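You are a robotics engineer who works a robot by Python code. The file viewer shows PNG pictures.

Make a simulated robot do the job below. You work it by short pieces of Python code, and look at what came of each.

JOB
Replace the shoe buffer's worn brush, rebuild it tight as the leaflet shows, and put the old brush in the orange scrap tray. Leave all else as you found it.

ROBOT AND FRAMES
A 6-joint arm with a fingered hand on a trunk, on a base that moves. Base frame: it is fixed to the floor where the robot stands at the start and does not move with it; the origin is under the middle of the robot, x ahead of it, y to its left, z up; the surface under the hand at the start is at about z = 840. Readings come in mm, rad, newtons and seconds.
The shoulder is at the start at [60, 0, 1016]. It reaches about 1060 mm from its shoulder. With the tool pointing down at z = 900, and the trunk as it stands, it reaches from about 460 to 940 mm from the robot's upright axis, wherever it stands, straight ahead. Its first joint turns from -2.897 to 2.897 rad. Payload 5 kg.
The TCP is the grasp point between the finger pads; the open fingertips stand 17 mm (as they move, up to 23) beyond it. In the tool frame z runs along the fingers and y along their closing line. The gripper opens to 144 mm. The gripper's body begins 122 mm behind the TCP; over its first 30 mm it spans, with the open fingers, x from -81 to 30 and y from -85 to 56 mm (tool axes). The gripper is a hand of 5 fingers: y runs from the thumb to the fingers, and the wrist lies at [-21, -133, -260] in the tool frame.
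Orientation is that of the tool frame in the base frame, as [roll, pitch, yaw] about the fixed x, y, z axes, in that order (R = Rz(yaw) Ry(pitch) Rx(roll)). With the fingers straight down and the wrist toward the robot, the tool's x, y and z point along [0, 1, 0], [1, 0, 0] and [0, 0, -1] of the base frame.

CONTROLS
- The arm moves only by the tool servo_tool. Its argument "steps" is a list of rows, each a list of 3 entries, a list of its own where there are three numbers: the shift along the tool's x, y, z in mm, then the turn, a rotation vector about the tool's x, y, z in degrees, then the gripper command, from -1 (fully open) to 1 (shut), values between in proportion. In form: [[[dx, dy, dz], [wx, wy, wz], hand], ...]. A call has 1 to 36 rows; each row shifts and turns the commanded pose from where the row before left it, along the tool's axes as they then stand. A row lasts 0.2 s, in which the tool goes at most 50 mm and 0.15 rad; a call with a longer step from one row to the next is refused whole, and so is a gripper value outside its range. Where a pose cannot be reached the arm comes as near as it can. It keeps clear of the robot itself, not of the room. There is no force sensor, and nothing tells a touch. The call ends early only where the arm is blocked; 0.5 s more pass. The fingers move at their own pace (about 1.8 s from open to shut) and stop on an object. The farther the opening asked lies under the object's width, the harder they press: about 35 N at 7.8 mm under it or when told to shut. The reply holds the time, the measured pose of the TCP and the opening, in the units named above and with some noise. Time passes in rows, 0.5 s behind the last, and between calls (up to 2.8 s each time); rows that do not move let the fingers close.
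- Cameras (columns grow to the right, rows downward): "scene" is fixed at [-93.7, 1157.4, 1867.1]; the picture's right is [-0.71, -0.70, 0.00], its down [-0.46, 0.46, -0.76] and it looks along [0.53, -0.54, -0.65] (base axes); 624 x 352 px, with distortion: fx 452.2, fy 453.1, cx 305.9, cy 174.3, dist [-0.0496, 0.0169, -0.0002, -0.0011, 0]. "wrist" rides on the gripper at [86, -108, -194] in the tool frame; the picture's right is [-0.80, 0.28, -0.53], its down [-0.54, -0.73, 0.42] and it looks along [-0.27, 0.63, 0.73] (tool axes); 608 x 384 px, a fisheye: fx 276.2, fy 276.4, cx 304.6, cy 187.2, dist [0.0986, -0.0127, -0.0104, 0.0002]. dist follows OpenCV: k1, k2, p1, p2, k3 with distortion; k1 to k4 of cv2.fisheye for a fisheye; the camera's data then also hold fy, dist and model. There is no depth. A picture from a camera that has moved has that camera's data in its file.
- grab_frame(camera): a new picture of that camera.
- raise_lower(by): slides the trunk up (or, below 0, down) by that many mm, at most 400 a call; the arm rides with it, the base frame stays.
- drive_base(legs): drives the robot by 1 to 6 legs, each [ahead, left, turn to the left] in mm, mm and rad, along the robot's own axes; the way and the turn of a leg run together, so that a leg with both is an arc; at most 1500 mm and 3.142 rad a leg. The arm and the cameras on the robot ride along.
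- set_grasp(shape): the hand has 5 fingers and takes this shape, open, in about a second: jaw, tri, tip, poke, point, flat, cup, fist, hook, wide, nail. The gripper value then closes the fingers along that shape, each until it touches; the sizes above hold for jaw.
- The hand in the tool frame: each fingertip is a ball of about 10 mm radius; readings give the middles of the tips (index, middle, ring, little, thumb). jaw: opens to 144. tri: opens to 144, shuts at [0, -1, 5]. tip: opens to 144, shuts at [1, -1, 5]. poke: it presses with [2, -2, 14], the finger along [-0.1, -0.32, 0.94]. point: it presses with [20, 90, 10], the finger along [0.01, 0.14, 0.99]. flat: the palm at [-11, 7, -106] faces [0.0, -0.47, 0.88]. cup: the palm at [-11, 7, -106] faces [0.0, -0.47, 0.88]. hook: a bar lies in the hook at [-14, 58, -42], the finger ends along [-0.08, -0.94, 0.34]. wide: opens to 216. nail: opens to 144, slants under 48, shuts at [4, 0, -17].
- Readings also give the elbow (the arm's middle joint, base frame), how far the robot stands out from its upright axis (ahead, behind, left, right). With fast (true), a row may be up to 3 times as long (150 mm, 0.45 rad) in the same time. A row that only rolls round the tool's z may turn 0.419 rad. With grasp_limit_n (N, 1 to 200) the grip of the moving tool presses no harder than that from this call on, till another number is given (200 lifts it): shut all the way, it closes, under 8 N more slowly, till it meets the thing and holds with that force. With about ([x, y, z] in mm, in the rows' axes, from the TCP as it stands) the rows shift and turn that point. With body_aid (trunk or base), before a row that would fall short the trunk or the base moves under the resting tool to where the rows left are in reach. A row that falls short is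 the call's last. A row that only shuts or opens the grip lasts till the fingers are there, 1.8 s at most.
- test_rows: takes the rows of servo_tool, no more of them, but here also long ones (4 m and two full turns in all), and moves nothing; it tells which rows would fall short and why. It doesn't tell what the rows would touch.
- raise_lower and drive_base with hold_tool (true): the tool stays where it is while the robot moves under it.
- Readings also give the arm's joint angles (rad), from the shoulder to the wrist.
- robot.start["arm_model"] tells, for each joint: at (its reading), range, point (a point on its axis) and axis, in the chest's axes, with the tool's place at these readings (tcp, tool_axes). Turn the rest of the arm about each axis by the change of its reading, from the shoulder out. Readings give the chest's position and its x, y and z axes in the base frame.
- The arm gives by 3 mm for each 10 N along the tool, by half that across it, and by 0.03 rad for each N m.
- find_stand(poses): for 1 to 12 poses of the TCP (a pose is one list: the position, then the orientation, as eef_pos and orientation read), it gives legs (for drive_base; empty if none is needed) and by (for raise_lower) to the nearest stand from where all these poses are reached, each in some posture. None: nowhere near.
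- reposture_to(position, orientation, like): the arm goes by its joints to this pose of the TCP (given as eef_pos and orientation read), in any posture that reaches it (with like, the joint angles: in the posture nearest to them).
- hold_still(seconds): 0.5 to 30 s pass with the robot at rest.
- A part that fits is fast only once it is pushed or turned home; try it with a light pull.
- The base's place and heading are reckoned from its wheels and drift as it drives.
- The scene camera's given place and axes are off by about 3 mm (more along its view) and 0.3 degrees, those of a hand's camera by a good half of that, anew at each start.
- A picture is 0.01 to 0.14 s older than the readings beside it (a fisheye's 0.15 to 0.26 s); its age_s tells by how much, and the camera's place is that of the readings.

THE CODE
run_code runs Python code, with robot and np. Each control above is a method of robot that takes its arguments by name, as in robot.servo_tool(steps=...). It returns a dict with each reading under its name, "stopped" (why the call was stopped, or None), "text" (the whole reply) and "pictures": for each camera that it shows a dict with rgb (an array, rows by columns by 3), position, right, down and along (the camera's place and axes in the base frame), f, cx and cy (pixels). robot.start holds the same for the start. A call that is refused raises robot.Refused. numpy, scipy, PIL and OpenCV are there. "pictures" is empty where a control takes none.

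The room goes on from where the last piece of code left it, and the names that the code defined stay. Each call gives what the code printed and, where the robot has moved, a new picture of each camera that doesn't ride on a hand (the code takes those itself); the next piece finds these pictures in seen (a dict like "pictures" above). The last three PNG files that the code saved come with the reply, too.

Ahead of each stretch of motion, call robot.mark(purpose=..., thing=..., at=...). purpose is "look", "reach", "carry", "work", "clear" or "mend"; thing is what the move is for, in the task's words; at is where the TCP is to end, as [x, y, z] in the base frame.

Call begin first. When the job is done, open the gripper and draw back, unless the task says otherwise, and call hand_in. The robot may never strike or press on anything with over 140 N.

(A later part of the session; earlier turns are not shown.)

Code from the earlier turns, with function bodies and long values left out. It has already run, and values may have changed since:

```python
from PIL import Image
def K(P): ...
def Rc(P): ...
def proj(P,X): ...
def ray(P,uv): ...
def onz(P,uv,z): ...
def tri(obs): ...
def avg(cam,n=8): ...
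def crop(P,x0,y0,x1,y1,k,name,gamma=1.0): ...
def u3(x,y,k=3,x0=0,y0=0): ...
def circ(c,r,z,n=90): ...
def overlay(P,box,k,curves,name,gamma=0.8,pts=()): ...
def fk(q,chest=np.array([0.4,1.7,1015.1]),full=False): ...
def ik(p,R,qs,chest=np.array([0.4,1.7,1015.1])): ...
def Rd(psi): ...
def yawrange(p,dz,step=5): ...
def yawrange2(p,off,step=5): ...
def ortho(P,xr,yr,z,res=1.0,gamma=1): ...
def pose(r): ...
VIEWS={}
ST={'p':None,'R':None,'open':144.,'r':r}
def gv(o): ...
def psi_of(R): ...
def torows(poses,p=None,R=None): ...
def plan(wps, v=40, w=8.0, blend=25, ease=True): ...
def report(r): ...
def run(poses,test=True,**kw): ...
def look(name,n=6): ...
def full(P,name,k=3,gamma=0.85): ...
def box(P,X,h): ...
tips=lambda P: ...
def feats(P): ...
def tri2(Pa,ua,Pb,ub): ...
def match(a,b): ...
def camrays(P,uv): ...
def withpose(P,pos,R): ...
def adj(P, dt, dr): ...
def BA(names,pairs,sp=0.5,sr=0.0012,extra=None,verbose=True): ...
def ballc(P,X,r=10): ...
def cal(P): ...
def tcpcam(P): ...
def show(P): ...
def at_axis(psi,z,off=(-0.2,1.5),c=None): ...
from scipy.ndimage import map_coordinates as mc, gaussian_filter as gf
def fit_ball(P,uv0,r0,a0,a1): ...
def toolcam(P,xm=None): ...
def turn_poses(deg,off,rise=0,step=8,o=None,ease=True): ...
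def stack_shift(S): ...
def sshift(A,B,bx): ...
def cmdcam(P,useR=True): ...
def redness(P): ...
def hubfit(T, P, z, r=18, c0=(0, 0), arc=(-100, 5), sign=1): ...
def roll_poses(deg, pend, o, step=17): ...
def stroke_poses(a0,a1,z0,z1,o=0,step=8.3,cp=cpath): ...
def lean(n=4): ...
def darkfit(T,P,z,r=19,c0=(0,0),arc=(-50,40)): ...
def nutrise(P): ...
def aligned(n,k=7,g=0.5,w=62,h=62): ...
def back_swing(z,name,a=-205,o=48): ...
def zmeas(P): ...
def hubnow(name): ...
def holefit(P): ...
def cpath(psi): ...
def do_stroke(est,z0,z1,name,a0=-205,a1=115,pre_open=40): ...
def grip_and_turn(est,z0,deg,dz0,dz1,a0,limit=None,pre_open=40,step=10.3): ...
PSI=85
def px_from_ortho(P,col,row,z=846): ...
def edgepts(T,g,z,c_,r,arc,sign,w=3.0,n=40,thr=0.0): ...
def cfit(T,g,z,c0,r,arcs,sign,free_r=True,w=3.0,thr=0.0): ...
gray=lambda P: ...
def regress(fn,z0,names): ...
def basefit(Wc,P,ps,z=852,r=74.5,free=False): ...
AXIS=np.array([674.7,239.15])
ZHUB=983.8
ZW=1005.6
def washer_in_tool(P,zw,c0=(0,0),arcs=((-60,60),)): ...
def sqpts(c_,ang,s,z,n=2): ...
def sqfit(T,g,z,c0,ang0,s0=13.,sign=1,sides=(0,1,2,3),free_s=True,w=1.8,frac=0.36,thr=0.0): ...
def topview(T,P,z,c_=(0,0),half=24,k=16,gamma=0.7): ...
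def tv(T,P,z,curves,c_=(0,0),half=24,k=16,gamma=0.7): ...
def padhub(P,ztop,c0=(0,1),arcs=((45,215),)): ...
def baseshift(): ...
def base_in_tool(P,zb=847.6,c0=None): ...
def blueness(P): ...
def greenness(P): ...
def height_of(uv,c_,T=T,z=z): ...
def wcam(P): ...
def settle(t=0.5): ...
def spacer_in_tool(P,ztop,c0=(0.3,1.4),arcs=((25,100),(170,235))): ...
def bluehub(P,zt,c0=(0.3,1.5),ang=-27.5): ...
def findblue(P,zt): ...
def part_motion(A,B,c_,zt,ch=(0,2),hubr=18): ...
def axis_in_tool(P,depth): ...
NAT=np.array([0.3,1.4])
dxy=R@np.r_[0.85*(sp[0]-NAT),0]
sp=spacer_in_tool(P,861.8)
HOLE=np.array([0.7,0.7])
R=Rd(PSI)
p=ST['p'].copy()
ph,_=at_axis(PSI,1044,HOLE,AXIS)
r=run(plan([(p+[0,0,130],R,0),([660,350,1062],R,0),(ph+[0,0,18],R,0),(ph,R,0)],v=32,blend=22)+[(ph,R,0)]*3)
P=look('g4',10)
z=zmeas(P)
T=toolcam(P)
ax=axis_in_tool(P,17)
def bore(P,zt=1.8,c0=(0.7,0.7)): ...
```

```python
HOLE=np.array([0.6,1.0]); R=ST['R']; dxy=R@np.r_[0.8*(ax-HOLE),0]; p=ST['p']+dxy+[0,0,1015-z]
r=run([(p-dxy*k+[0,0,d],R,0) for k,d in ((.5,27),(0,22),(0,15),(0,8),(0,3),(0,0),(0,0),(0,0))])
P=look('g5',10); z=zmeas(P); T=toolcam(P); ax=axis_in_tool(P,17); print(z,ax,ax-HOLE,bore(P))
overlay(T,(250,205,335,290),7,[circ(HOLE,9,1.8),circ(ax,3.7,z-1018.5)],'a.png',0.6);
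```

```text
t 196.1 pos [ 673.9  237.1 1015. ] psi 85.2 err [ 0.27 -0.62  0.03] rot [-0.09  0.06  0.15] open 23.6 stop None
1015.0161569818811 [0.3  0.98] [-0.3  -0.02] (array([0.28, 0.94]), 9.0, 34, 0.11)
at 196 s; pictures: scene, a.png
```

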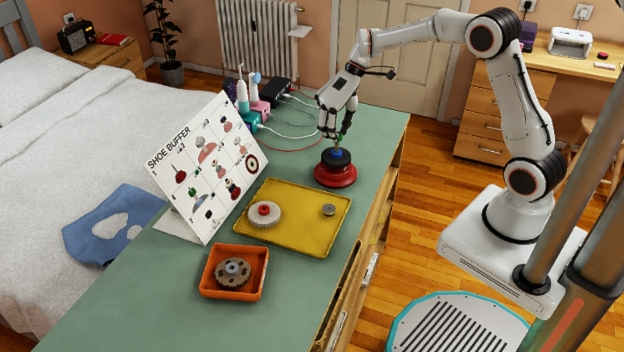

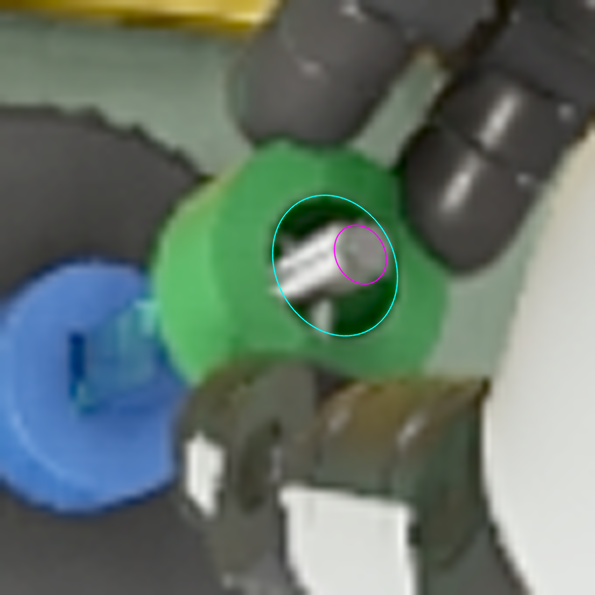

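```python
R=ST['R']; p=ST['p']+[0,0,1001-z]
r=run([(p+[0,0,d],R,0) for d in (12.5,10,7,4,1.5,0,0)])
P=look('g6',8); z=zmeas(P); ax=axis_in_tool(P,17); b_=bore(P); print(z,ax,ax-HOLE,b_,r['fingertips'])
assert z-ST['p'][2]<2.0 and np.linalg.norm(b_[0]-HOLE)<1.3
p=ST['p']+R@np.r_[0.5*(ax-HOLE),0]+[0,0,961.3-z]
r=run([(p+[0,0,d],R,0) for d in (37,31,24,17,11,6,2.5,0.5,0,0)])
P=look('g7',8); z=zmeas(P); ax=axis_in_tool(P,17); print(z,ax,r['fingertips'])
overlay(toolcam(P),(245,195,340,290),7,[circ(ax,16.6,z-961.3),circ(ax,16.6,z-946.3),circ(ax,17.9,z-931.3)],'a.png',0.6);
```

```text
t 197.8 pos [ 676.   237.4 1001.8] psi 85.2 err [ 2.37 -0.32  0.85] rot [-0.09  0.06  0.15] open 23.6 stop None
1001.9828812736232 [ 0.24 -0.27] [-0.36 -1.27] (array([0.44, 0.81]), 9.0, 28, 0.19) [[12.2, 22.5, 5.9], [-13.9, 19.8, 5.1], [-35.9, -6.0, -92.6], [-51.3, -8.2, -100.7], [1.4, -24.3, 4.2]]
t 200.0 pos [674.8 237.5 963.1] psi 85.2 err [1.05 0.43 2.83] rot [-0.03 -0.06  0.15] open 24.9 stop None
962.7053298965566 [0.66 0.68] [[11.2, 21.2, 5.2], [-13.9, 19.8, 5.1], [-35.9, -6.0, -92.6], [-51.3, -8.2, -100.7], [-0.5, -24.0, 4.2]]
at 200 s; pictures: scene, a.png
```

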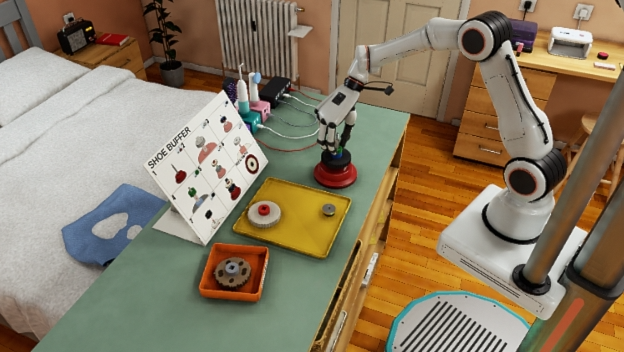

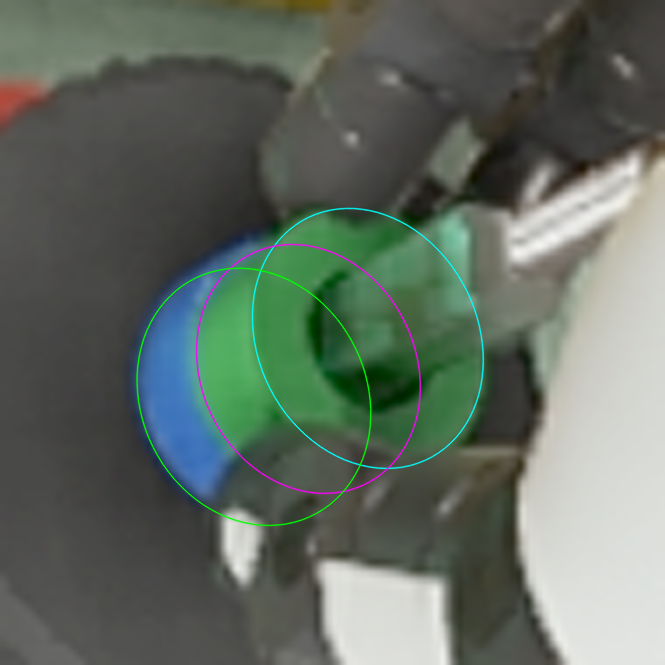

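```python
R=Rd(PSI); p=ST['p']+[0,0,2.5]
robot.mark(purpose='clear',thing='green spacer',at=list(p+[0,0,90]))
r=run([(p,R,0),(p,R,54)]); P=look('g8',6); z=zmeas(P); ax=axis_in_tool(P,0); print(r['opening'],z,ax,spacer_in_tool(P,961.3))
NAT=np.array([0.3,1.4]); ph,_=at_axis(PSI,902,NAT,(697.6,543.1))
robot.mark(purpose='reach',thing='white pad',at=[697,542,883])
r=run(plan([(p+[0,0,92],R,56),([690,420,1050],R,54),(ph+[0,-10,70],R,52),(ph,R,52)],v=34,blend=18)+[(ph,R,52)]*3)
P=look('q1',8); show(P); z=zmeas(P); T=toolcam(P)
def redhole(P,zt,c0=(0.3,1.4),ang=-28.5): return sqfit(toolcam(P),P['rgb'][...,0].astype(float),zt,c0,ang,13,thr=1,w=2.5)
ct=padhub(P,881.2); sq=redhole(P,z-881.2,ct[0]); print(z,ct,sq)
overlay(T,(235,195,340,300),7,[sqpts(sq[0][:2],sq[0][2],13,z-881.2),circ(sq[0][:2],17.6,z-881.2)],'a.png',0.6);
```

```text
t 201.9 pos [674.4 236.4 964.2] psi 85.2 err [ 0.65 -0.67  1.43] rot [-0.09  0.06  0.15] open 54.8 stop None
54.8 963.8573986764658 [1.32 1.42] (array([0.53, 1.15]), 16.6, 77, 0.2)
t 205.8 pos [695.4 542.5 902. ] psi 85.2 err [-2.38  0.82  0.  ] rot [-0.09  0.06  0.15] open 53.2 stop None
cam-TCP [695.18 541.37 901.37] -cmd [-2.6  -0.31 -0.63] rot [-0.07  0.13  0.16]
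901.6842231146204 (array([-2.26,  2.62]), 17.3, 40, 0.11) (array([ -2.5 ,   2.86, -26.53,  12.87]), 44, 0.12)
at 206 s; pictures: scene, a.png
```

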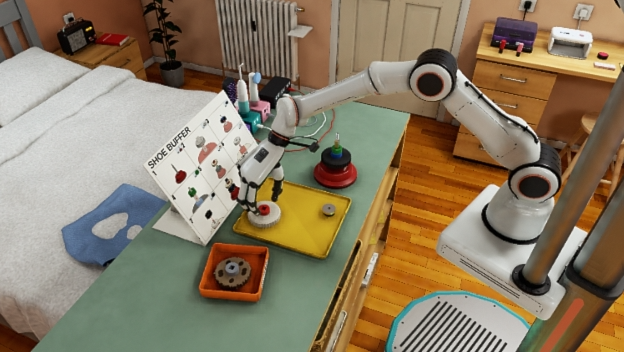

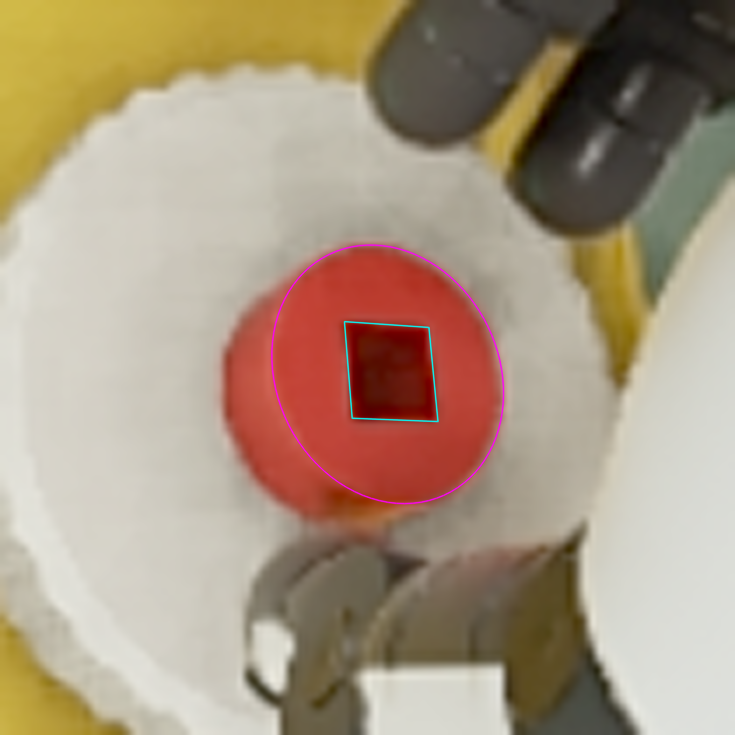

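```python
R=ST['R']; dxy=R@np.r_[0.65*(sq[0][:2]-NAT),0]; p=ST['p']+dxy+[0,0,882.8-z]
r=run([(p-dxy*k+[0,0,d],R,50) for k,d in ((.6,15),(.2,9),(0,4),(0,0.7),(0,0),(0,0))])
P=look('q2',8); z=zmeas(P); ct=padhub(P,881.2); sq=redhole(P,z-881.2,ct[0]); print(z,sq,r['fingertips'])
assert np.linalg.norm(sq[0][:2]-NAT)<3.5
p=ST['p']+R@np.r_[0.6*(sq[0][:2]-NAT),0]+[0,0,np.clip(882.8-z,-1.5,1.5)*0.8]
r=run([(p,R,43),(p,R,0),(p,R,0)],grasp_limit_n=25); print(r['fingertips'])
P=look('q3',8); z=zmeas(P); sq=redhole(P,z-881.2); print(z,sq)
Image.fromarray(np.hstack([crop(VIEWS[n],225,190,340,305,6,None,0.6) for n in ('q2','q3')])).save('a.png')
```

```text
t 207.1 pos [698.6 544.  881.6] psi 85.2 err [-1.08  1.53 -1.52] rot [-0.09  0.06  0.15] open 48.0 stop None
882.2708685649275 (array([  1.92,  -0.2 , -28.44,  12.75]), 44, 0.12) [[12.5, 34.7, 5.5], [-13.0, 35.3, 5.9], [-34.5, -9.4, -79.2], [-52.0, -11.7, -88.2], [-0.4, -36.3, 4.1]]
t 208.8 pos [698.3 542.6 883.7] psi 85.2 err [-0.32  1.    0.16] rot [-0.09  0.06  0.15] open 28.5 stop None
[[13.1, 22.5, 6.2], [-12.8, 22.9, 5.4], [-35.0, -10.0, -81.8], [-51.2, -11.0, -90.6], [0.4, -25.8, 4.2]]
882.9558810417885 (array([  0.96,  -0.92, -28.56,  12.92]), 44, 0.09)
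at 209 s; pictures: scene, a.png
```

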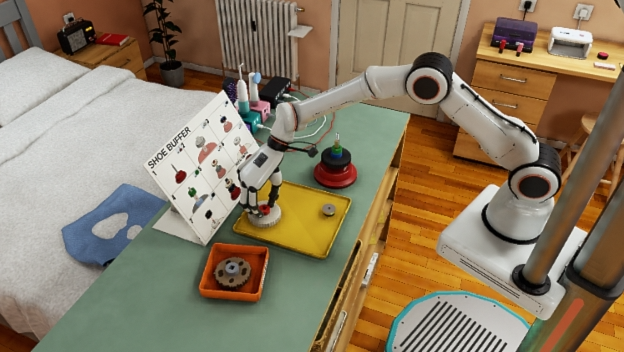

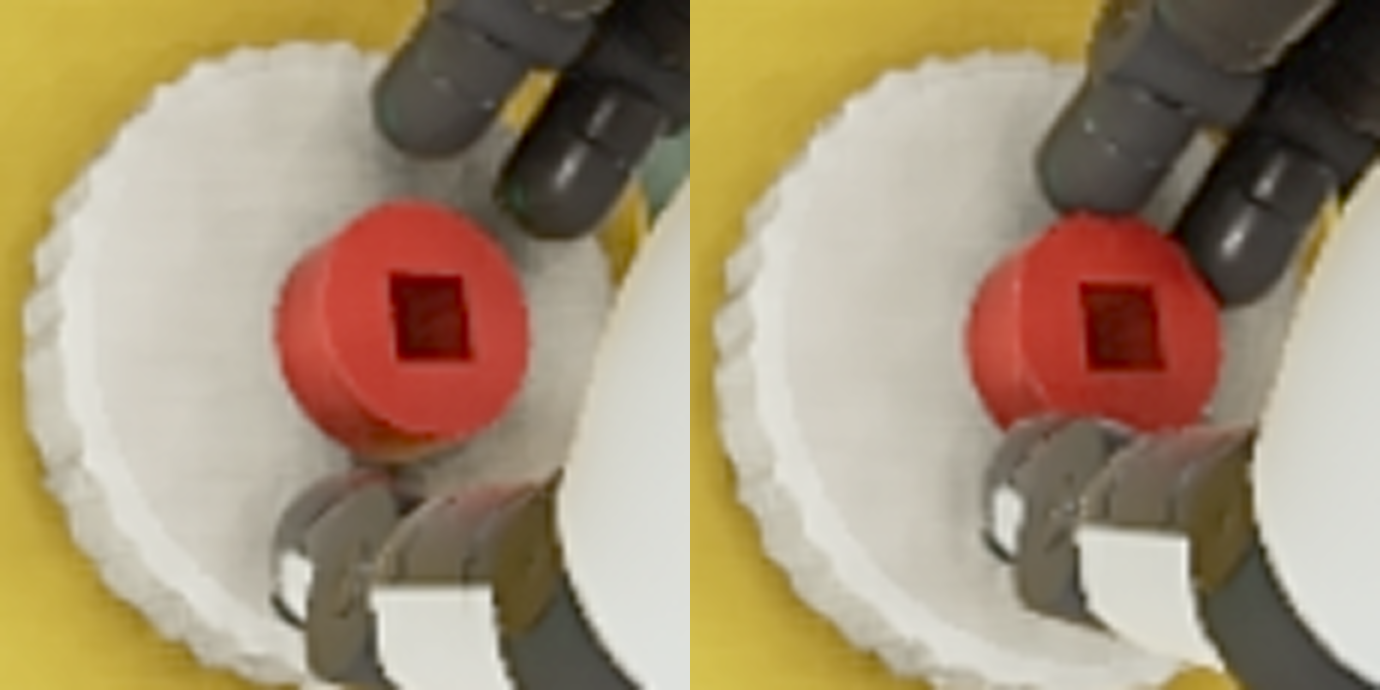

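```python
HOLE=np.array([0.55,-0.4]); ZP=2.7; PSP=84.0; R=Rd(PSP); p=ST['p'].copy(); ph,_=at_axis(PSP,1067,HOLE,AXIS-[1.0,0])
robot.mark(purpose='carry',thing='white pad onto the shaft',at=[675,239,1000])
r=run(plan([(p+[0,0,20],ST['R'],0),(p+[-4,-15,115],R,0),([685,400,1086],R,0),(ph+[0,0,19],R,0),(ph,R,0)],v=32,blend=24)+[(ph,R,0)]*3)
P=look('q4',10); show(P); z=zmeas(P); T=toolcam(P); ax=axis_in_tool(P,39); sq=redhole(P,ZP,HOLE); print(z,ax,base_in_tool(P),sq,r['fingertips'])
print(part_motion(VIEWS['q3'],P,HOLE,ZP,ch=(1,2)))
overlay(T,(160,185,340,345),5,[circ(base_in_tool(P)[0],74.5,z-847.6),circ(ax,3.7,z-1018.5),sqpts(HOLE,-28,13,ZP)],'a.png',0.6);
```

```text
t 212.7 pos [ 675.7  239.2 1068.2] psi 84.1 err [ 1.41 -0.29  1.2 ] rot [ 0.08 -0.07  0.06] open 26.6 stop None
cam-TCP [ 675.72  237.82 1067.93] -cmd [ 1.43 -1.67  0.93] rot [0.03 0.02 0.22]
1068.0630810922805 [ 2.17 -0.76] (array([ 2.23, -0.94]), 74.5, 40, 0.33) (array([  0.08,   0.94, -29.88,  13.05]), 44, 0.1) [[12.1, 21.9, 5.7], [-12.9, 21.8, 5.4], [-35.3, -6.4, -92.7], [-52.6, -8.0, -99.7], [-0.3, -24.9, 3.4]]
[-0.23  0.06 -1.19  0.59 -0.47 -0.28]
at 213 s; pictures: scene, a.png
```

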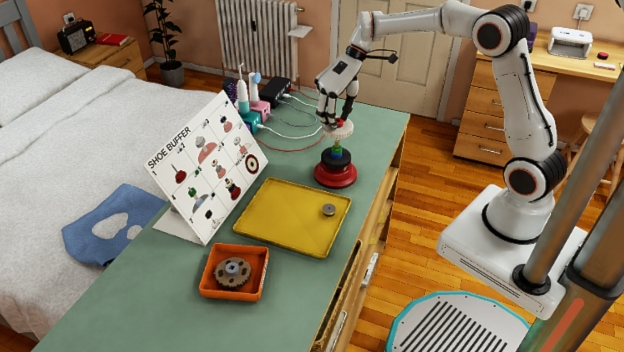

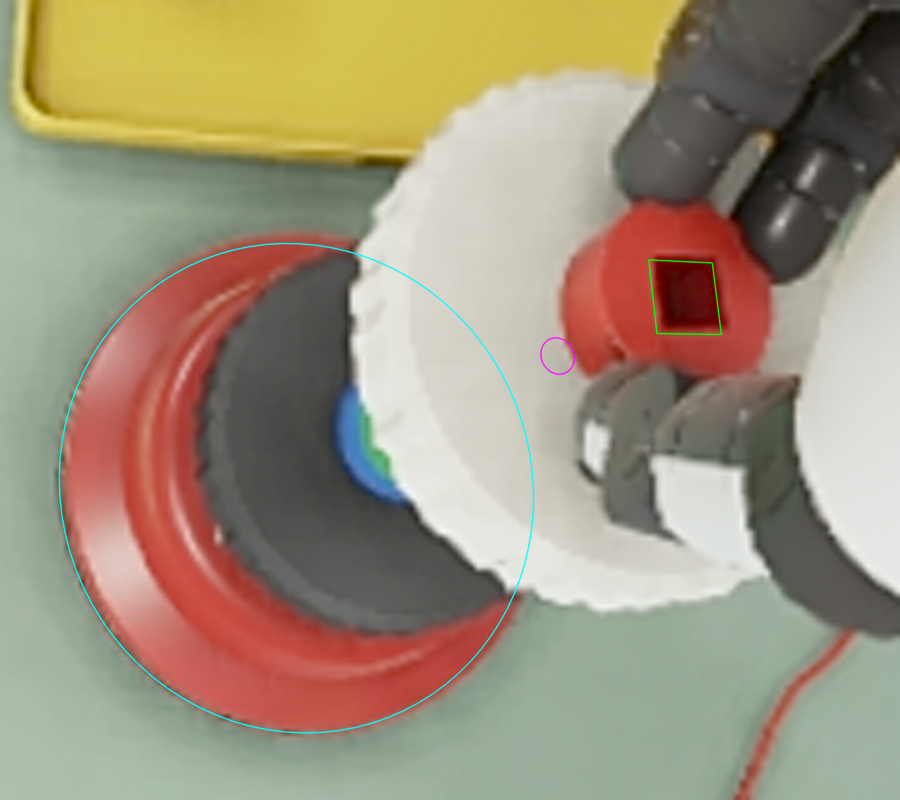

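```python
HOLE=np.array([0.25,0.5]); ZP=2.0; PSP=83.6
cw=ST['p']+ST['R']@np.r_[HOLE+0.75*(ax-HOLE),0]; R=Rd(PSP); p=cw-R@np.r_[HOLE,0]+[0,0,1061-z]
r=run([((ST['p']+p)/2,R,0),(p+[0,0,1],R,0),(p,R,0),(p,R,0)])
P=look('q5',10); z=zmeas(P); ax=axis_in_tool(P,38); print(z,ax,ax-HOLE,redhole(P,ZP,HOLE))
assert np.linalg.norm(ax-HOLE)<1.5
p=ST['p']+R@np.r_[0.5*(ax-HOLE),0]+[0,0,1036-z]
r=run([(p+[0,0,d],R,0) for d in (23,19,14,9,4,1,0,0)])
P=look('q6',10); z=zmeas(P); ax=axis_in_tool(P,38); print(z,ax,ax-HOLE,redhole(P,ZP,HOLE)); S=baseshift()
```

```text
t 213.6 pos [ 673.3  238.5 1060.1] psi 83.6 err [ 0.55 -0.2   0.16] rot [0.04 0.05 0.01] open 26.9 stop None
1059.943656787444 [-0.03 -0.34] [-0.28 -0.84] (array([  0.2 ,   0.31, -30.32,  12.96]), 44, 0.14)
t 215.3 pos [ 674.2  238.5 1036.8] psi 83.6 err [1.36 0.23 0.81] rot [0.04 0.05 0.01] open 26.9 stop None
1036.3272940313823 [-0.64 -0.75] [-0.89 -1.25] (array([  0.16,   0.22, -29.77,  13.03]), 44, 0.13)
base shift px [0. 0.]
at 215 s; pictures: scene
```

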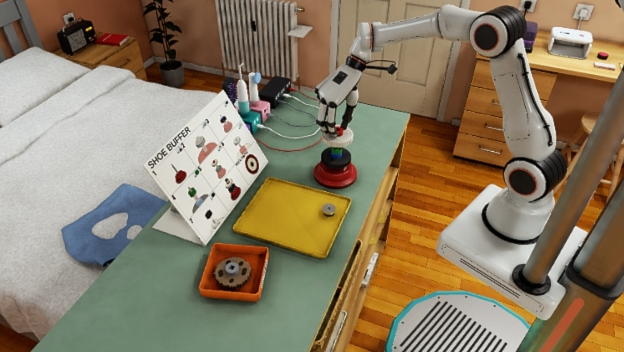

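```python
HOLE=np.array([0.2,0.3]); R=ST['R']; p=ST['p']+R@np.r_[0.7*(ax-HOLE),0]+[0,0,1022-z]
r=run([(p+[0,0,d],R,0) for d in (13,11,8,5,2,0.5,0,0)])
P=look('q7',10); z=zmeas(P); ax=axis_in_tool(P,38); print(z,ax,ax-HOLE,redhole(P,ZP,HOLE),r['fingertips']); S=baseshift()
overlay(toolcam(P),(260,205,335,280),7,[circ(ax,3.7,z-1018.5)],'a.png',0.6);
```

```text
t 217.1 pos [ 673.4  238.5 1022.3] psi 83.6 err [0.06 1.03 0.63] rot [0.15 0.04 0.01] open 26.8 stop None
1021.9155803177498 [ 0.24 -0.3 ] [ 0.04 -0.6 ] (array([  0.08,   0.43, -31.87,  12.85]), 44, 0.17) [[12.8, 22.0, 5.0], [-12.9, 21.8, 5.4], [-35.3, -6.4, -92.7], [-52.6, -8.0, -99.7], [-0.3, -24.9, 3.4]]
base shift px [0.01 0.  ]
at 217 s; pictures: scene, a.png
```

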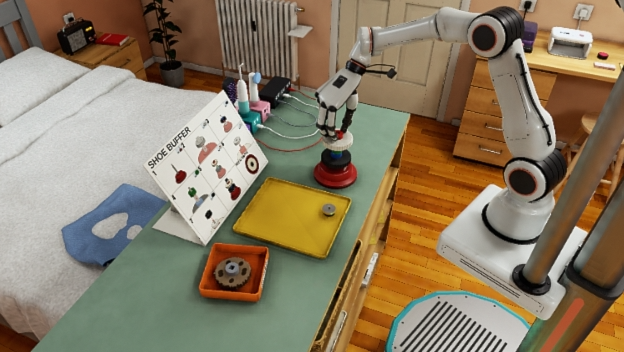

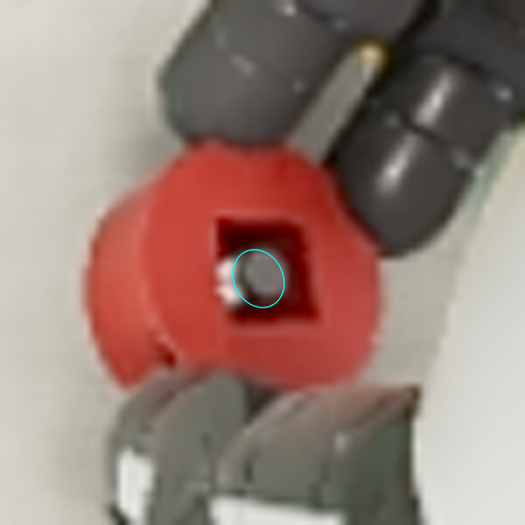

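```python
R=ST['R']; p=ST['p']+R@np.array([0,-0.3,0])+[0,0,996.8-z]
r=run([(p+[0,0,d],R,0) for d in (23,19,14,9,5,2,0,0)])
P=look('q8',8); z=zmeas(P); ax=axis_in_tool(P,2); print(z,ax,r['fingertips'])
robot.mark(purpose='clear',thing='white pad',at=list(p+[0,0,45]))
p2=ST['p'].copy(); p2[2]+=z-996.8+0.3
r=run([(p2,R,0),(p2,R,56)]); P=look('q9',10); z=zmeas(P); ax=axis_in_tool(P,2); print(r['opening'],z,ax,padhub(P,997.5),hubfit(toolcam(P),P,z-ZHUB,r=17.4))
Image.fromarray(np.hstack([crop(VIEWS[n],250,195,340,285,7,None,0.7) for n in ('p2','q9')])).save('a.png')
```

```text
t 218.8 pos [673.5 238.2 998.8] psi 83.7 err [0.19 1.02 2.25] rot [ 0.25 -0.14  0.06] open 26.7 stop None
998.497881048788 [ 0.5  -0.03] [[13.7, 22.0, 4.9], [-12.0, 21.2, 4.6], [-35.3, -6.4, -92.7], [-52.6, -8.0, -99.7], [-0.3, -24.9, 3.4]]
t 220.7 pos [674.5 236.7 999.5] psi 83.7 err [ 1.19 -0.48  0.95] rot [ 0.03 -0.    0.06] open 56.5 stop None
56.5 998.901595159813 [0.43 0.75] (array([0.45, 1.  ]), 17.3, 35, 0.15) (array([0.73, 0.54]), 25, 0.09)
at 221 s; pictures: scene, a.png
```

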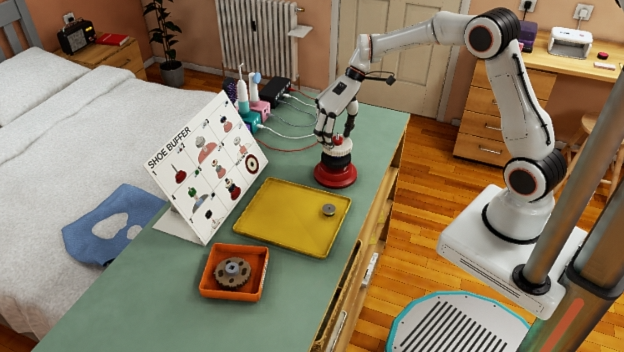

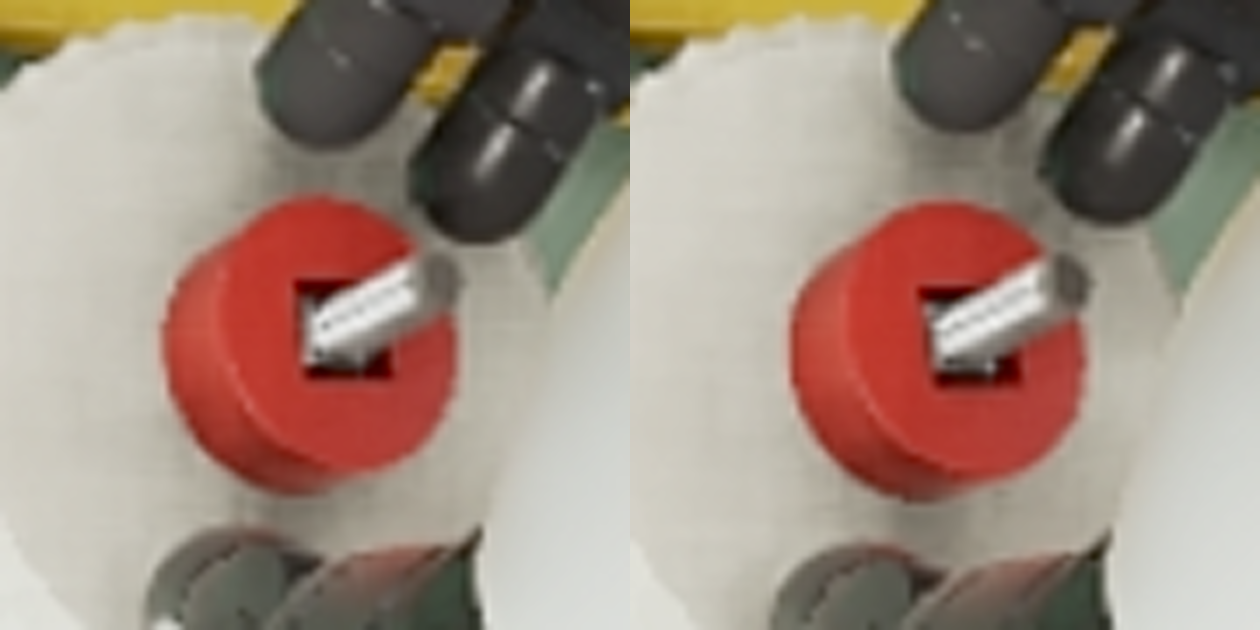

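```python
R=Rd(PSI); p=ST['p'].copy(); NAT=np.array([0.4,1.3]); ph,_=at_axis(PSI,890,NAT,(563.5,394.3))
robot.mark(purpose='reach',thing='top washer',at=[563,393,870])
r=run(plan([(p+[0,0,55],ST['R'],58),([590,360,1040],R,56),(ph+[0,0,65],R,56),(ph,R,56)],v=34,blend=18)+[(ph,R,56)]*3)
P=look('r1',8); show(P); z=zmeas(P); T=toolcam(P)
def wblue(P,zt,c0=(0.4,1.3),arcs=((-60,60),(130,230))):
    im=P['rgb'].astype(float); return cfit(toolcam(P),im[...,2],zt,c0,20.6,arcs,-1,free_r=False,thr=1,w=4.5)
w=wblue(P,z-869.5); print(z,w)
overlay(T,(235,195,340,300),7,[circ(w[0],20.6,z-869.5),circ(w[0],20.6,z-862),circ(w[0],4.3,z-869.5)],'a.png',0.6);
```

```text
t 223.8 pos [562.1 393.1 888.1] psi 85.2 err [-1.69  0.13 -1.9 ] rot [0.15 0.04 0.21] open 56.6 stop None
cam-TCP [562.88 394.62 888.86] -cmd [-0.91  1.65 -1.14] rot [0.06 0.09 0.35]
888.478965541841 (array([ 0.31, -1.19]), 20.6, 80, 1.06)
at 224 s; pictures: scene, a.png
```

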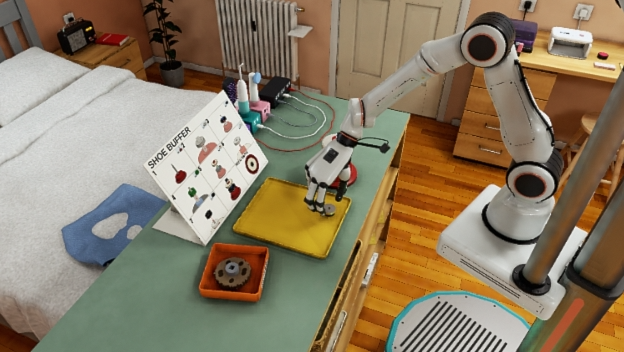

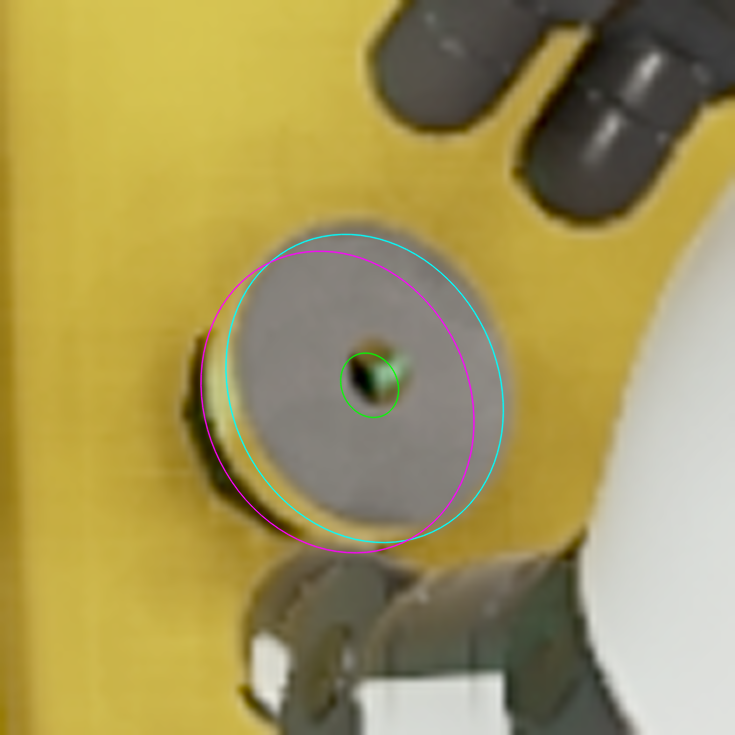

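```python
def wyel(P,zt,c0=(0.4,1.3),arcs=((-70,60),(120,230))):
    im=P['rgb'].astype(float); return cfit(toolcam(P),im[...,0]-im[...,2],zt,c0,20.6,arcs,1,free_r=True,thr=1,w=3.5)
w=wyel(P,z-869.5); print(w,onz(T,u3(378,373,7,235,195),z-869.5))
R=ST['R']; dxy=R@np.r_[0.65*(w[0]-NAT),0]; p=ST['p']+dxy+[0,0,869.7-z]
r=run([(p-dxy*k+[0,0,d],R,54) for k,d in ((.6,15),(.2,9),(0,4),(0,0.7),(0,0),(0,0))])
P=look('r2',8); z=zmeas(P); w=wyel(P,z-869.5,arcs=((-70,50),(165,230))); print(z,w,r['fingertips'])
assert np.linalg.norm(w[0]-NAT)<3.5
p=ST['p']+R@np.r_[0.6*(w[0]-NAT),0]+[0,0,np.clip(869.7-z,-1.5,1.5)*0.8]
r=run([(p,R,48),(p,R,0),(p,R,0)],grasp_limit_n=16); print(r['fingertips'])
P=look('r3',8); z=zmeas(P); print(z)
Image.fromarray(np.hstack([crop(VIEWS[n],250,195,340,290,7,None,0.6) for n in ('r2','r3')])).save('a.png')
```

```text
(array([-0.19,  0.91]), 20.87, 80, 0.11) [[-0.25  0.92 18.98]]
t 225.1 pos [565.1 392.5 871.9] psi 85.2 err [ 0.95 -0.18  0.68] rot [0.15 0.04 0.21] open 54.9 stop None
871.4016612406514 (array([1.62, 1.  ]), 20.89, 80, 0.11) [[12.9, 36.8, 5.4], [-11.7, 36.3, 4.3], [-34.6, -9.6, -78.6], [-51.9, -10.9, -88.9], [-0.2, -38.0, 3.4]]
t 227.0 pos [564.3 393.  870.6] psi 85.2 err [0.9  0.43 0.58] rot [0.15 0.04 0.21] open 33.0 stop None
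[[12.6, 25.9, 5.9], [-12.1, 22.2, 4.0], [-34.0, -9.4, -83.4], [-51.1, -11.3, -91.9], [-1.1, -28.8, 3.2]]
870.6212559467385
at 227 s; pictures: scene, a.png
```

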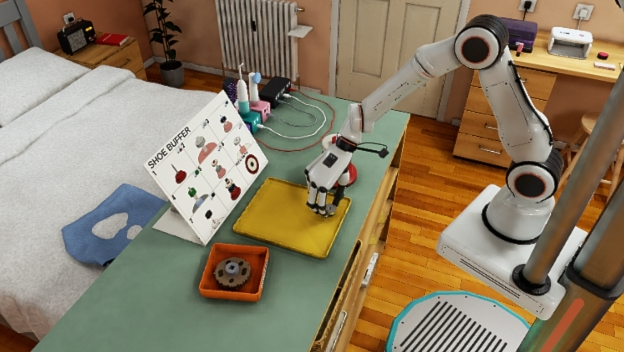

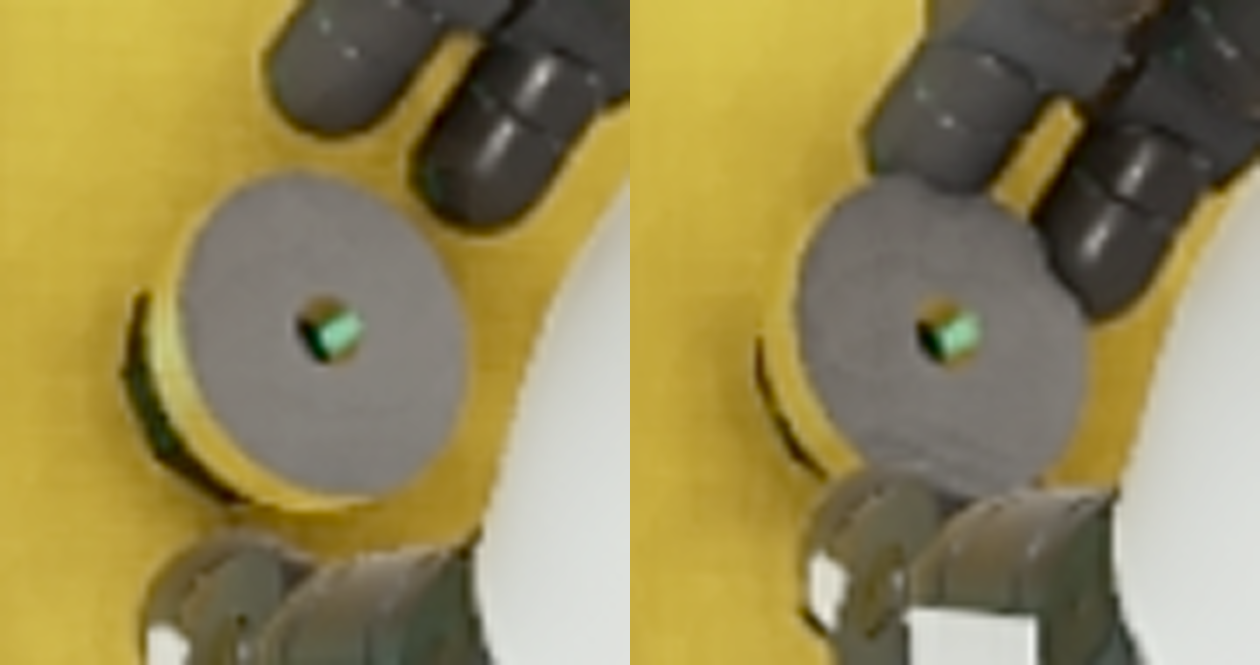

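```python
P=VIEWS['r3']; w=wyel(P,1.0,c0=(3,0),arcs=((-60,50),(165,225))); print(w)
HOLE=w[0].copy(); R=Rd(PSI); p=ST['p'].copy(); ph,_=at_axis(PSI,1036,HOLE,AXIS-[1.0,0])
robot.mark(purpose='carry',thing='top washer onto the stud',at=[677,239,1007])
r=run(plan([(p+[0,0,20],R,0),(p+[5,-5,130],R,0),([640,320,1056],R,0),(ph+[0,0,19],R,0),(ph,R,0)],v=32,blend=22)+[(ph,R,0)]*3)
P=look('r4',12); show(P); z=zmeas(P); T=toolcam(P); ax=axis_in_tool(P,15); print(z,ax,r['fingertips'])
a=overlay(T,(245,200,335,290),9,[circ(HOLE,20.7,1),circ(HOLE,4.4,1),circ(ax,3.7,z-1018.5),circ(ax,17.5,z-997.5)],None,0.7)
Image.fromarray(np.hstack([a,crop(P,245,200,335,290,9,None,0.7)])).save('a.png')
```

```text
(array([ 3.37, -0.44]), 21.04, 71, 0.11)
t 230.3 pos [ 675.5  240.6 1037.5] psi 85.2 err [-1.6  1.3  1.5] rot [0.15 0.04 0.21] open 30.1 stop None
cam-TCP [ 677.3   241.8  1037.67] -cmd [0.2  2.5  1.67] rot [0.19 0.04 0.44]
1037.5852721075366 [ 2.34 -2.69] [[12.6, 25.9, 5.9], [-12.3, 21.2, 5.0], [-35.0, -6.6, -93.2], [-52.6, -7.9, -99.9], [0.9, -27.4, 3.9]]
at 230 s; pictures: scene, a.png
```

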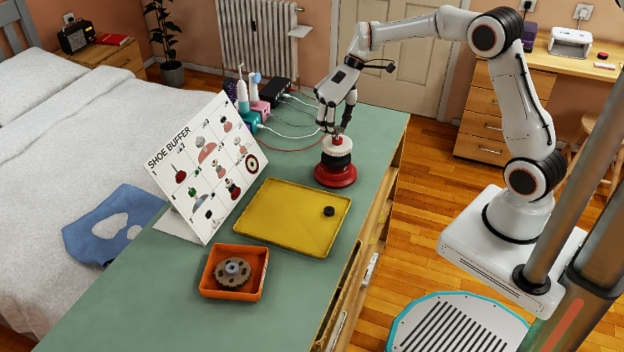

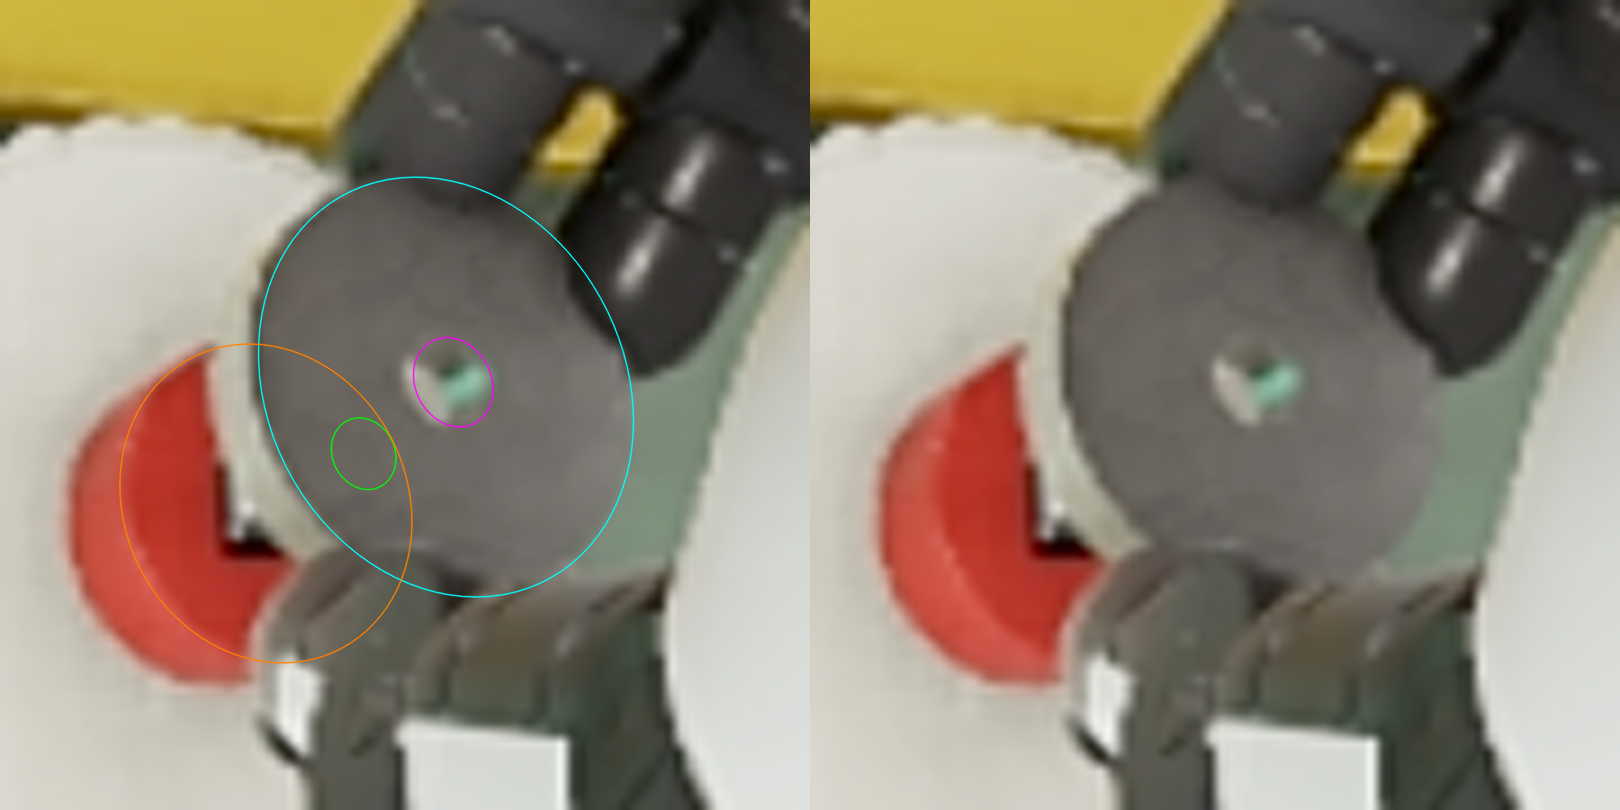

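```python
Pq=VIEWS['q9']; Tq=toolcam(Pq); zq=zmeas(Pq); st=onz(Tq,u3(435,283,7,250,195),zq-1018.5)[0,:2]; hq=hubfit(Tq,Pq,zq-ZHUB,r=17.4)[0]; OFFH=st-hq; print('stud',st,'hub',hq,'base',axis_in_tool(Pq,0))
def stud_in_tool(P,depth=10):
    T=toolcam(P); z=zmeas(P); ax=axis_in_tool(P,depth); h=hubfit(T,P,z-ZHUB,r=17.4,c0=ax,arc=(-85,10)); print('   by base',ax,'by hub',h[0]+OFFH,h[1:]); return (ax+h[0]+OFFH)/2
ax=stud_in_tool(P); HOLE=np.array([3.8,-0.35])
R=ST['R']; p=ST['p']+R@np.r_[0.7*(ax-HOLE),0]+[0,0,1030-z]
r=run([((ST['p']+p)/2,R,0),(p+[0,0,1],R,0),(p,R,0),(p,R,0)])
P=look('r5',12); z=zmeas(P); ax=stud_in_tool(P); print(z,ax-HOLE,r['fingertips'])
```

```text
stud [0.24 1.42] hub [0.73 0.54] base [0.43 0.75]
   by base [ 2.34 -2.67] by hub [ 2.02 -2.03] (25, 0.16)
t 231.2 pos [ 678.6  238.3 1030.2] psi 85.2 err [0.5  0.5  1.79] rot [0.21 0.04 0.21] open 30.0 stop None
   by base [ 4.1  -0.64] by hub [ 4.11 -0.13] (25, 0.1)
1029.8330000435121 [ 0.3  -0.04] [[12.6, 25.9, 5.9], [-12.3, 21.2, 5.0], [-35.0, -6.6, -93.2], [-52.6, -7.9, -99.9], [0.9, -27.4, 3.9]]
at 231 s; pictures: scene
```

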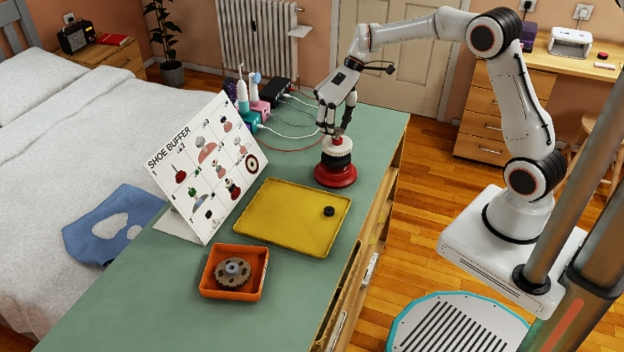

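```python
R=ST['R']; p=ST['p']+[0,0,1022.5-z]
r=run([(p+[0,0,d],R,0) for d in (6,4.5,3,1.5,0,0)])
P=look('r6',10); z=zmeas(P); ax=stud_in_tool(P); print(z,ax-HOLE,r['fingertips'])
Image.fromarray(np.hstack([crop(VIEWS[n],255,205,335,285,8,None,0.7) for n in ('r5','r6')])).save('a.png')
```

```text
t 232.7 pos [ 679.   238.9 1021.2] psi 85.2 err [0.9  1.1  0.12] rot [0.15 0.04 0.21] open 30.6 stop None
   by base [ 4.94 -1.16] by hub [ 4.62 -0.94] (25, 0.13)
1021.284383465827 [ 0.98 -0.7 ] [[12.2, 24.6, 6.3], [-12.3, 21.2, 5.0], [-35.0, -6.6, -93.2], [-52.6, -7.9, -99.9], [0.9, -27.4, 3.9]]
at 233 s; pictures: scene, a.png
```

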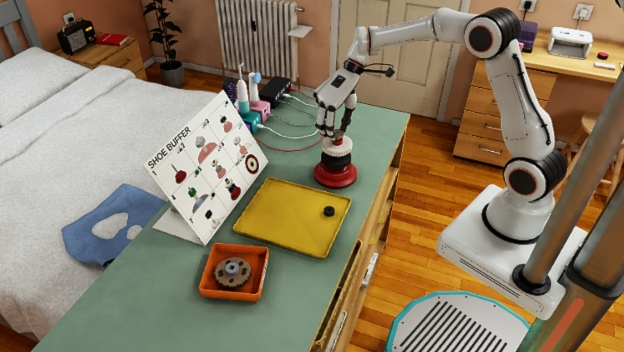

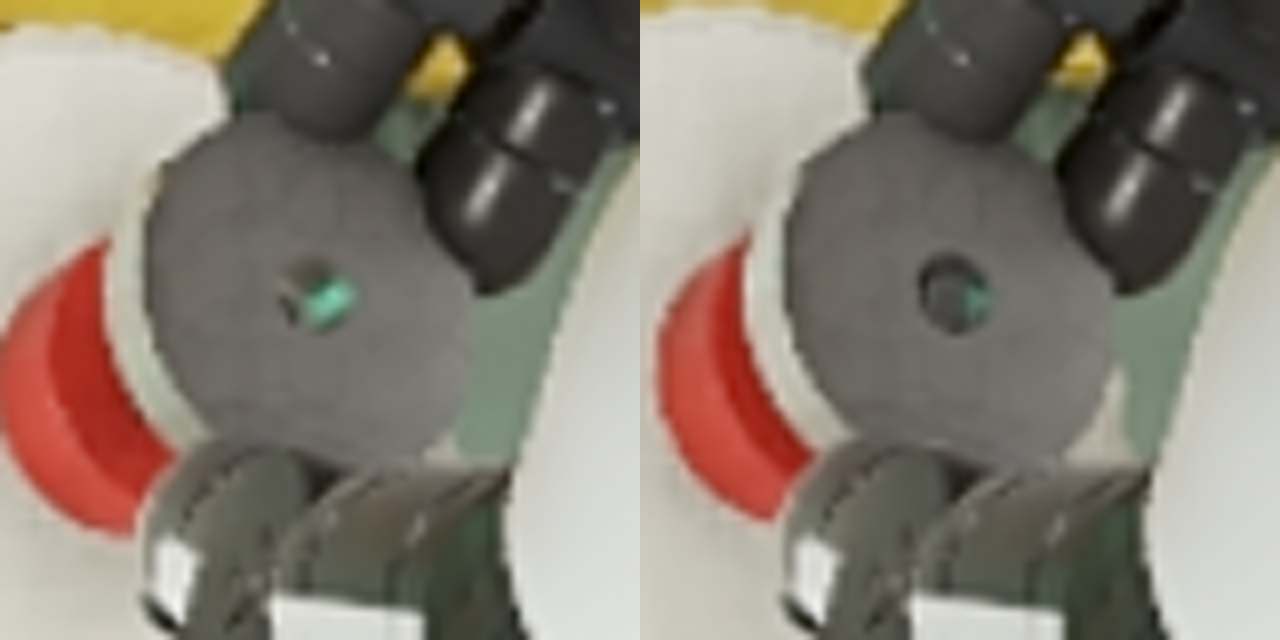

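```python
R=ST['R']; p=ST['p']+R@np.array([0.3,-0.3,0])+[0,0,1005.0-z]
r=run([(p+[0,0,d],R,0) for d in (14,10,6,3,1,0,0)])
P=look('r7',8); z=zmeas(P); print(z,r['fingertips'])
robot.mark(purpose='clear',thing='top washer',at=list(p+[0,0,45]))
p2=ST['p']+[0,0,max(0,z-1005.0)*0.8]
r=run([(p2,R,0),(p2,R,58)]); P=look('r8',10); z=zmeas(P); ax=stud_in_tool(P); print(r['opening'],z,washer_in_tool(P,ZW,c0=ax,arcs=((-60,60),(150,230))))
Image.fromarray(np.hstack([crop(VIEWS[n],250,195,340,285,7,None,0.7) for n in ('v2','r8')])).save('a.png')
```

```text
t 234.2 pos [ 679.2  237.6 1003.8] psi 85.2 err [ 1.42  0.07 -1.  ] rot [0.21 0.04 0.21] open 30.8 stop None
1004.7892017607821 [[12.5, 24.5, 4.7], [-12.3, 21.2, 5.0], [-35.0, -6.6, -93.2], [-52.6, -7.9, -99.9], [0.9, -27.4, 3.9]]
t 236.1 pos [ 679.4  237.3 1003.9] psi 85.2 err [ 1.62 -0.23 -0.9 ] rot [0.15 0.04 0.21] open 58.4 stop None
   by base [ 5.41 -0.3 ] by hub [5.13 0.01] (25, 0.11)
58.4 1004.8372528433506 (array([ 5.21, -1.11]), 20.6, 80, 0.2)
at 236 s; pictures: scene, a.png
```

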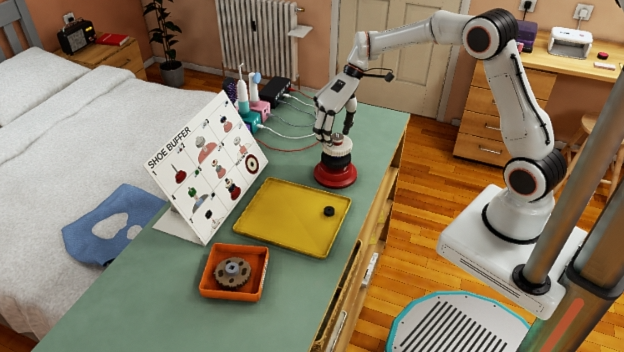

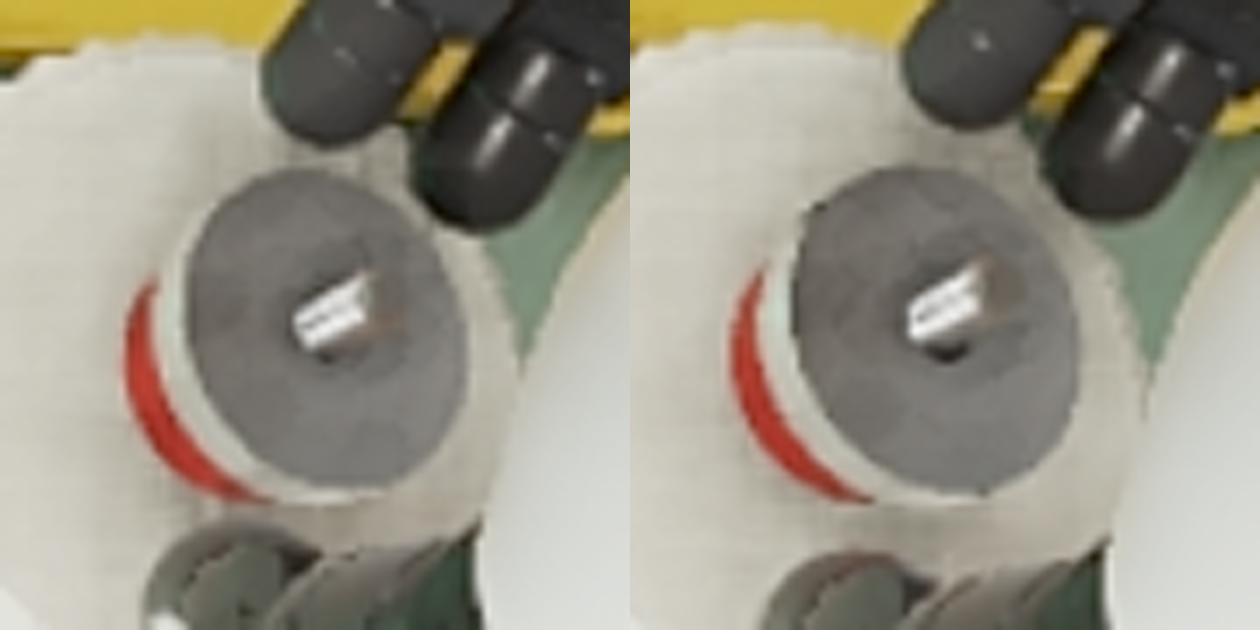

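```python
R=Rd(PSI); p=ST['p'].copy(); NAT=np.array([0.5,1.3]); ph,_=at_axis(PSI,882,NAT,(563.3,394.3))
robot.mark(purpose='reach',thing='black knob',at=[563,393,862])
r=run(plan([(p+[0,0,50],ST['R'],58),([590,360,1040],R,54),(ph+[0,0,65],R,50),(ph,R,50)],v=34,blend=18)+[(ph,R,50)]*3)
P=look('m1',8); show(P); z=zmeas(P); T=toolcam(P)
def nuthole(P,zt,c0=(0.5,1.3),rng=5):
    T=toolcam(P); im=P['rgb'].astype(float); t=np.linspace(0,2*np.pi,36,endpoint=False); g=gf(im[...,2],0.4); best=(-1e9,None)
    def sc(c_):
        f=lambda r_:mc(g,proj(T,np.c_[c_[0]+r_*np.cos(t),c_[1]+r_*np.sin(t),np.full(36,zt)])[:,::-1].T,order=1)
        return np.mean(np.clip(f(5.0)-f(3.3),-25,25))
    for st_,rg in ((0.5,rng),(0.1,0.6)):
        c1=np.array(c0 if best[1] is None else best[1])
        for dx in np.arange(-rg,rg+.01,st_):
            for dy in np.arange(-rg,rg+.01,st_):
                s=sc(c1+[dx,dy])
                if s>best[0]: best=(s,c1+[dx,dy])
    return best[1],round(float(best[0]),1)
nh=nuthole(P,z-861.8); print(z,nh)
overlay(T,(235,195,340,300),7,[circ(nh[0],17,z-861.8),circ(nh[0],17,z-849.8),circ(nh[0],4.2,z-861.8)],'a.png',0.6);
```

```text
t 239.2 pos [565.3 393.6 883.6] psi 85.2 err [1.62 0.64 1.6 ] rot [0.15 0.04 0.21] open 50.0 stop None
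cam-TCP [565.46 393.06 882.68] -cmd [1.78 0.1  0.68] rot [0.16 0.01 0.35]
883.1384838647346 (array([2.6, 0.6]), 14.2)
at 239 s; pictures: scene, a.png
```

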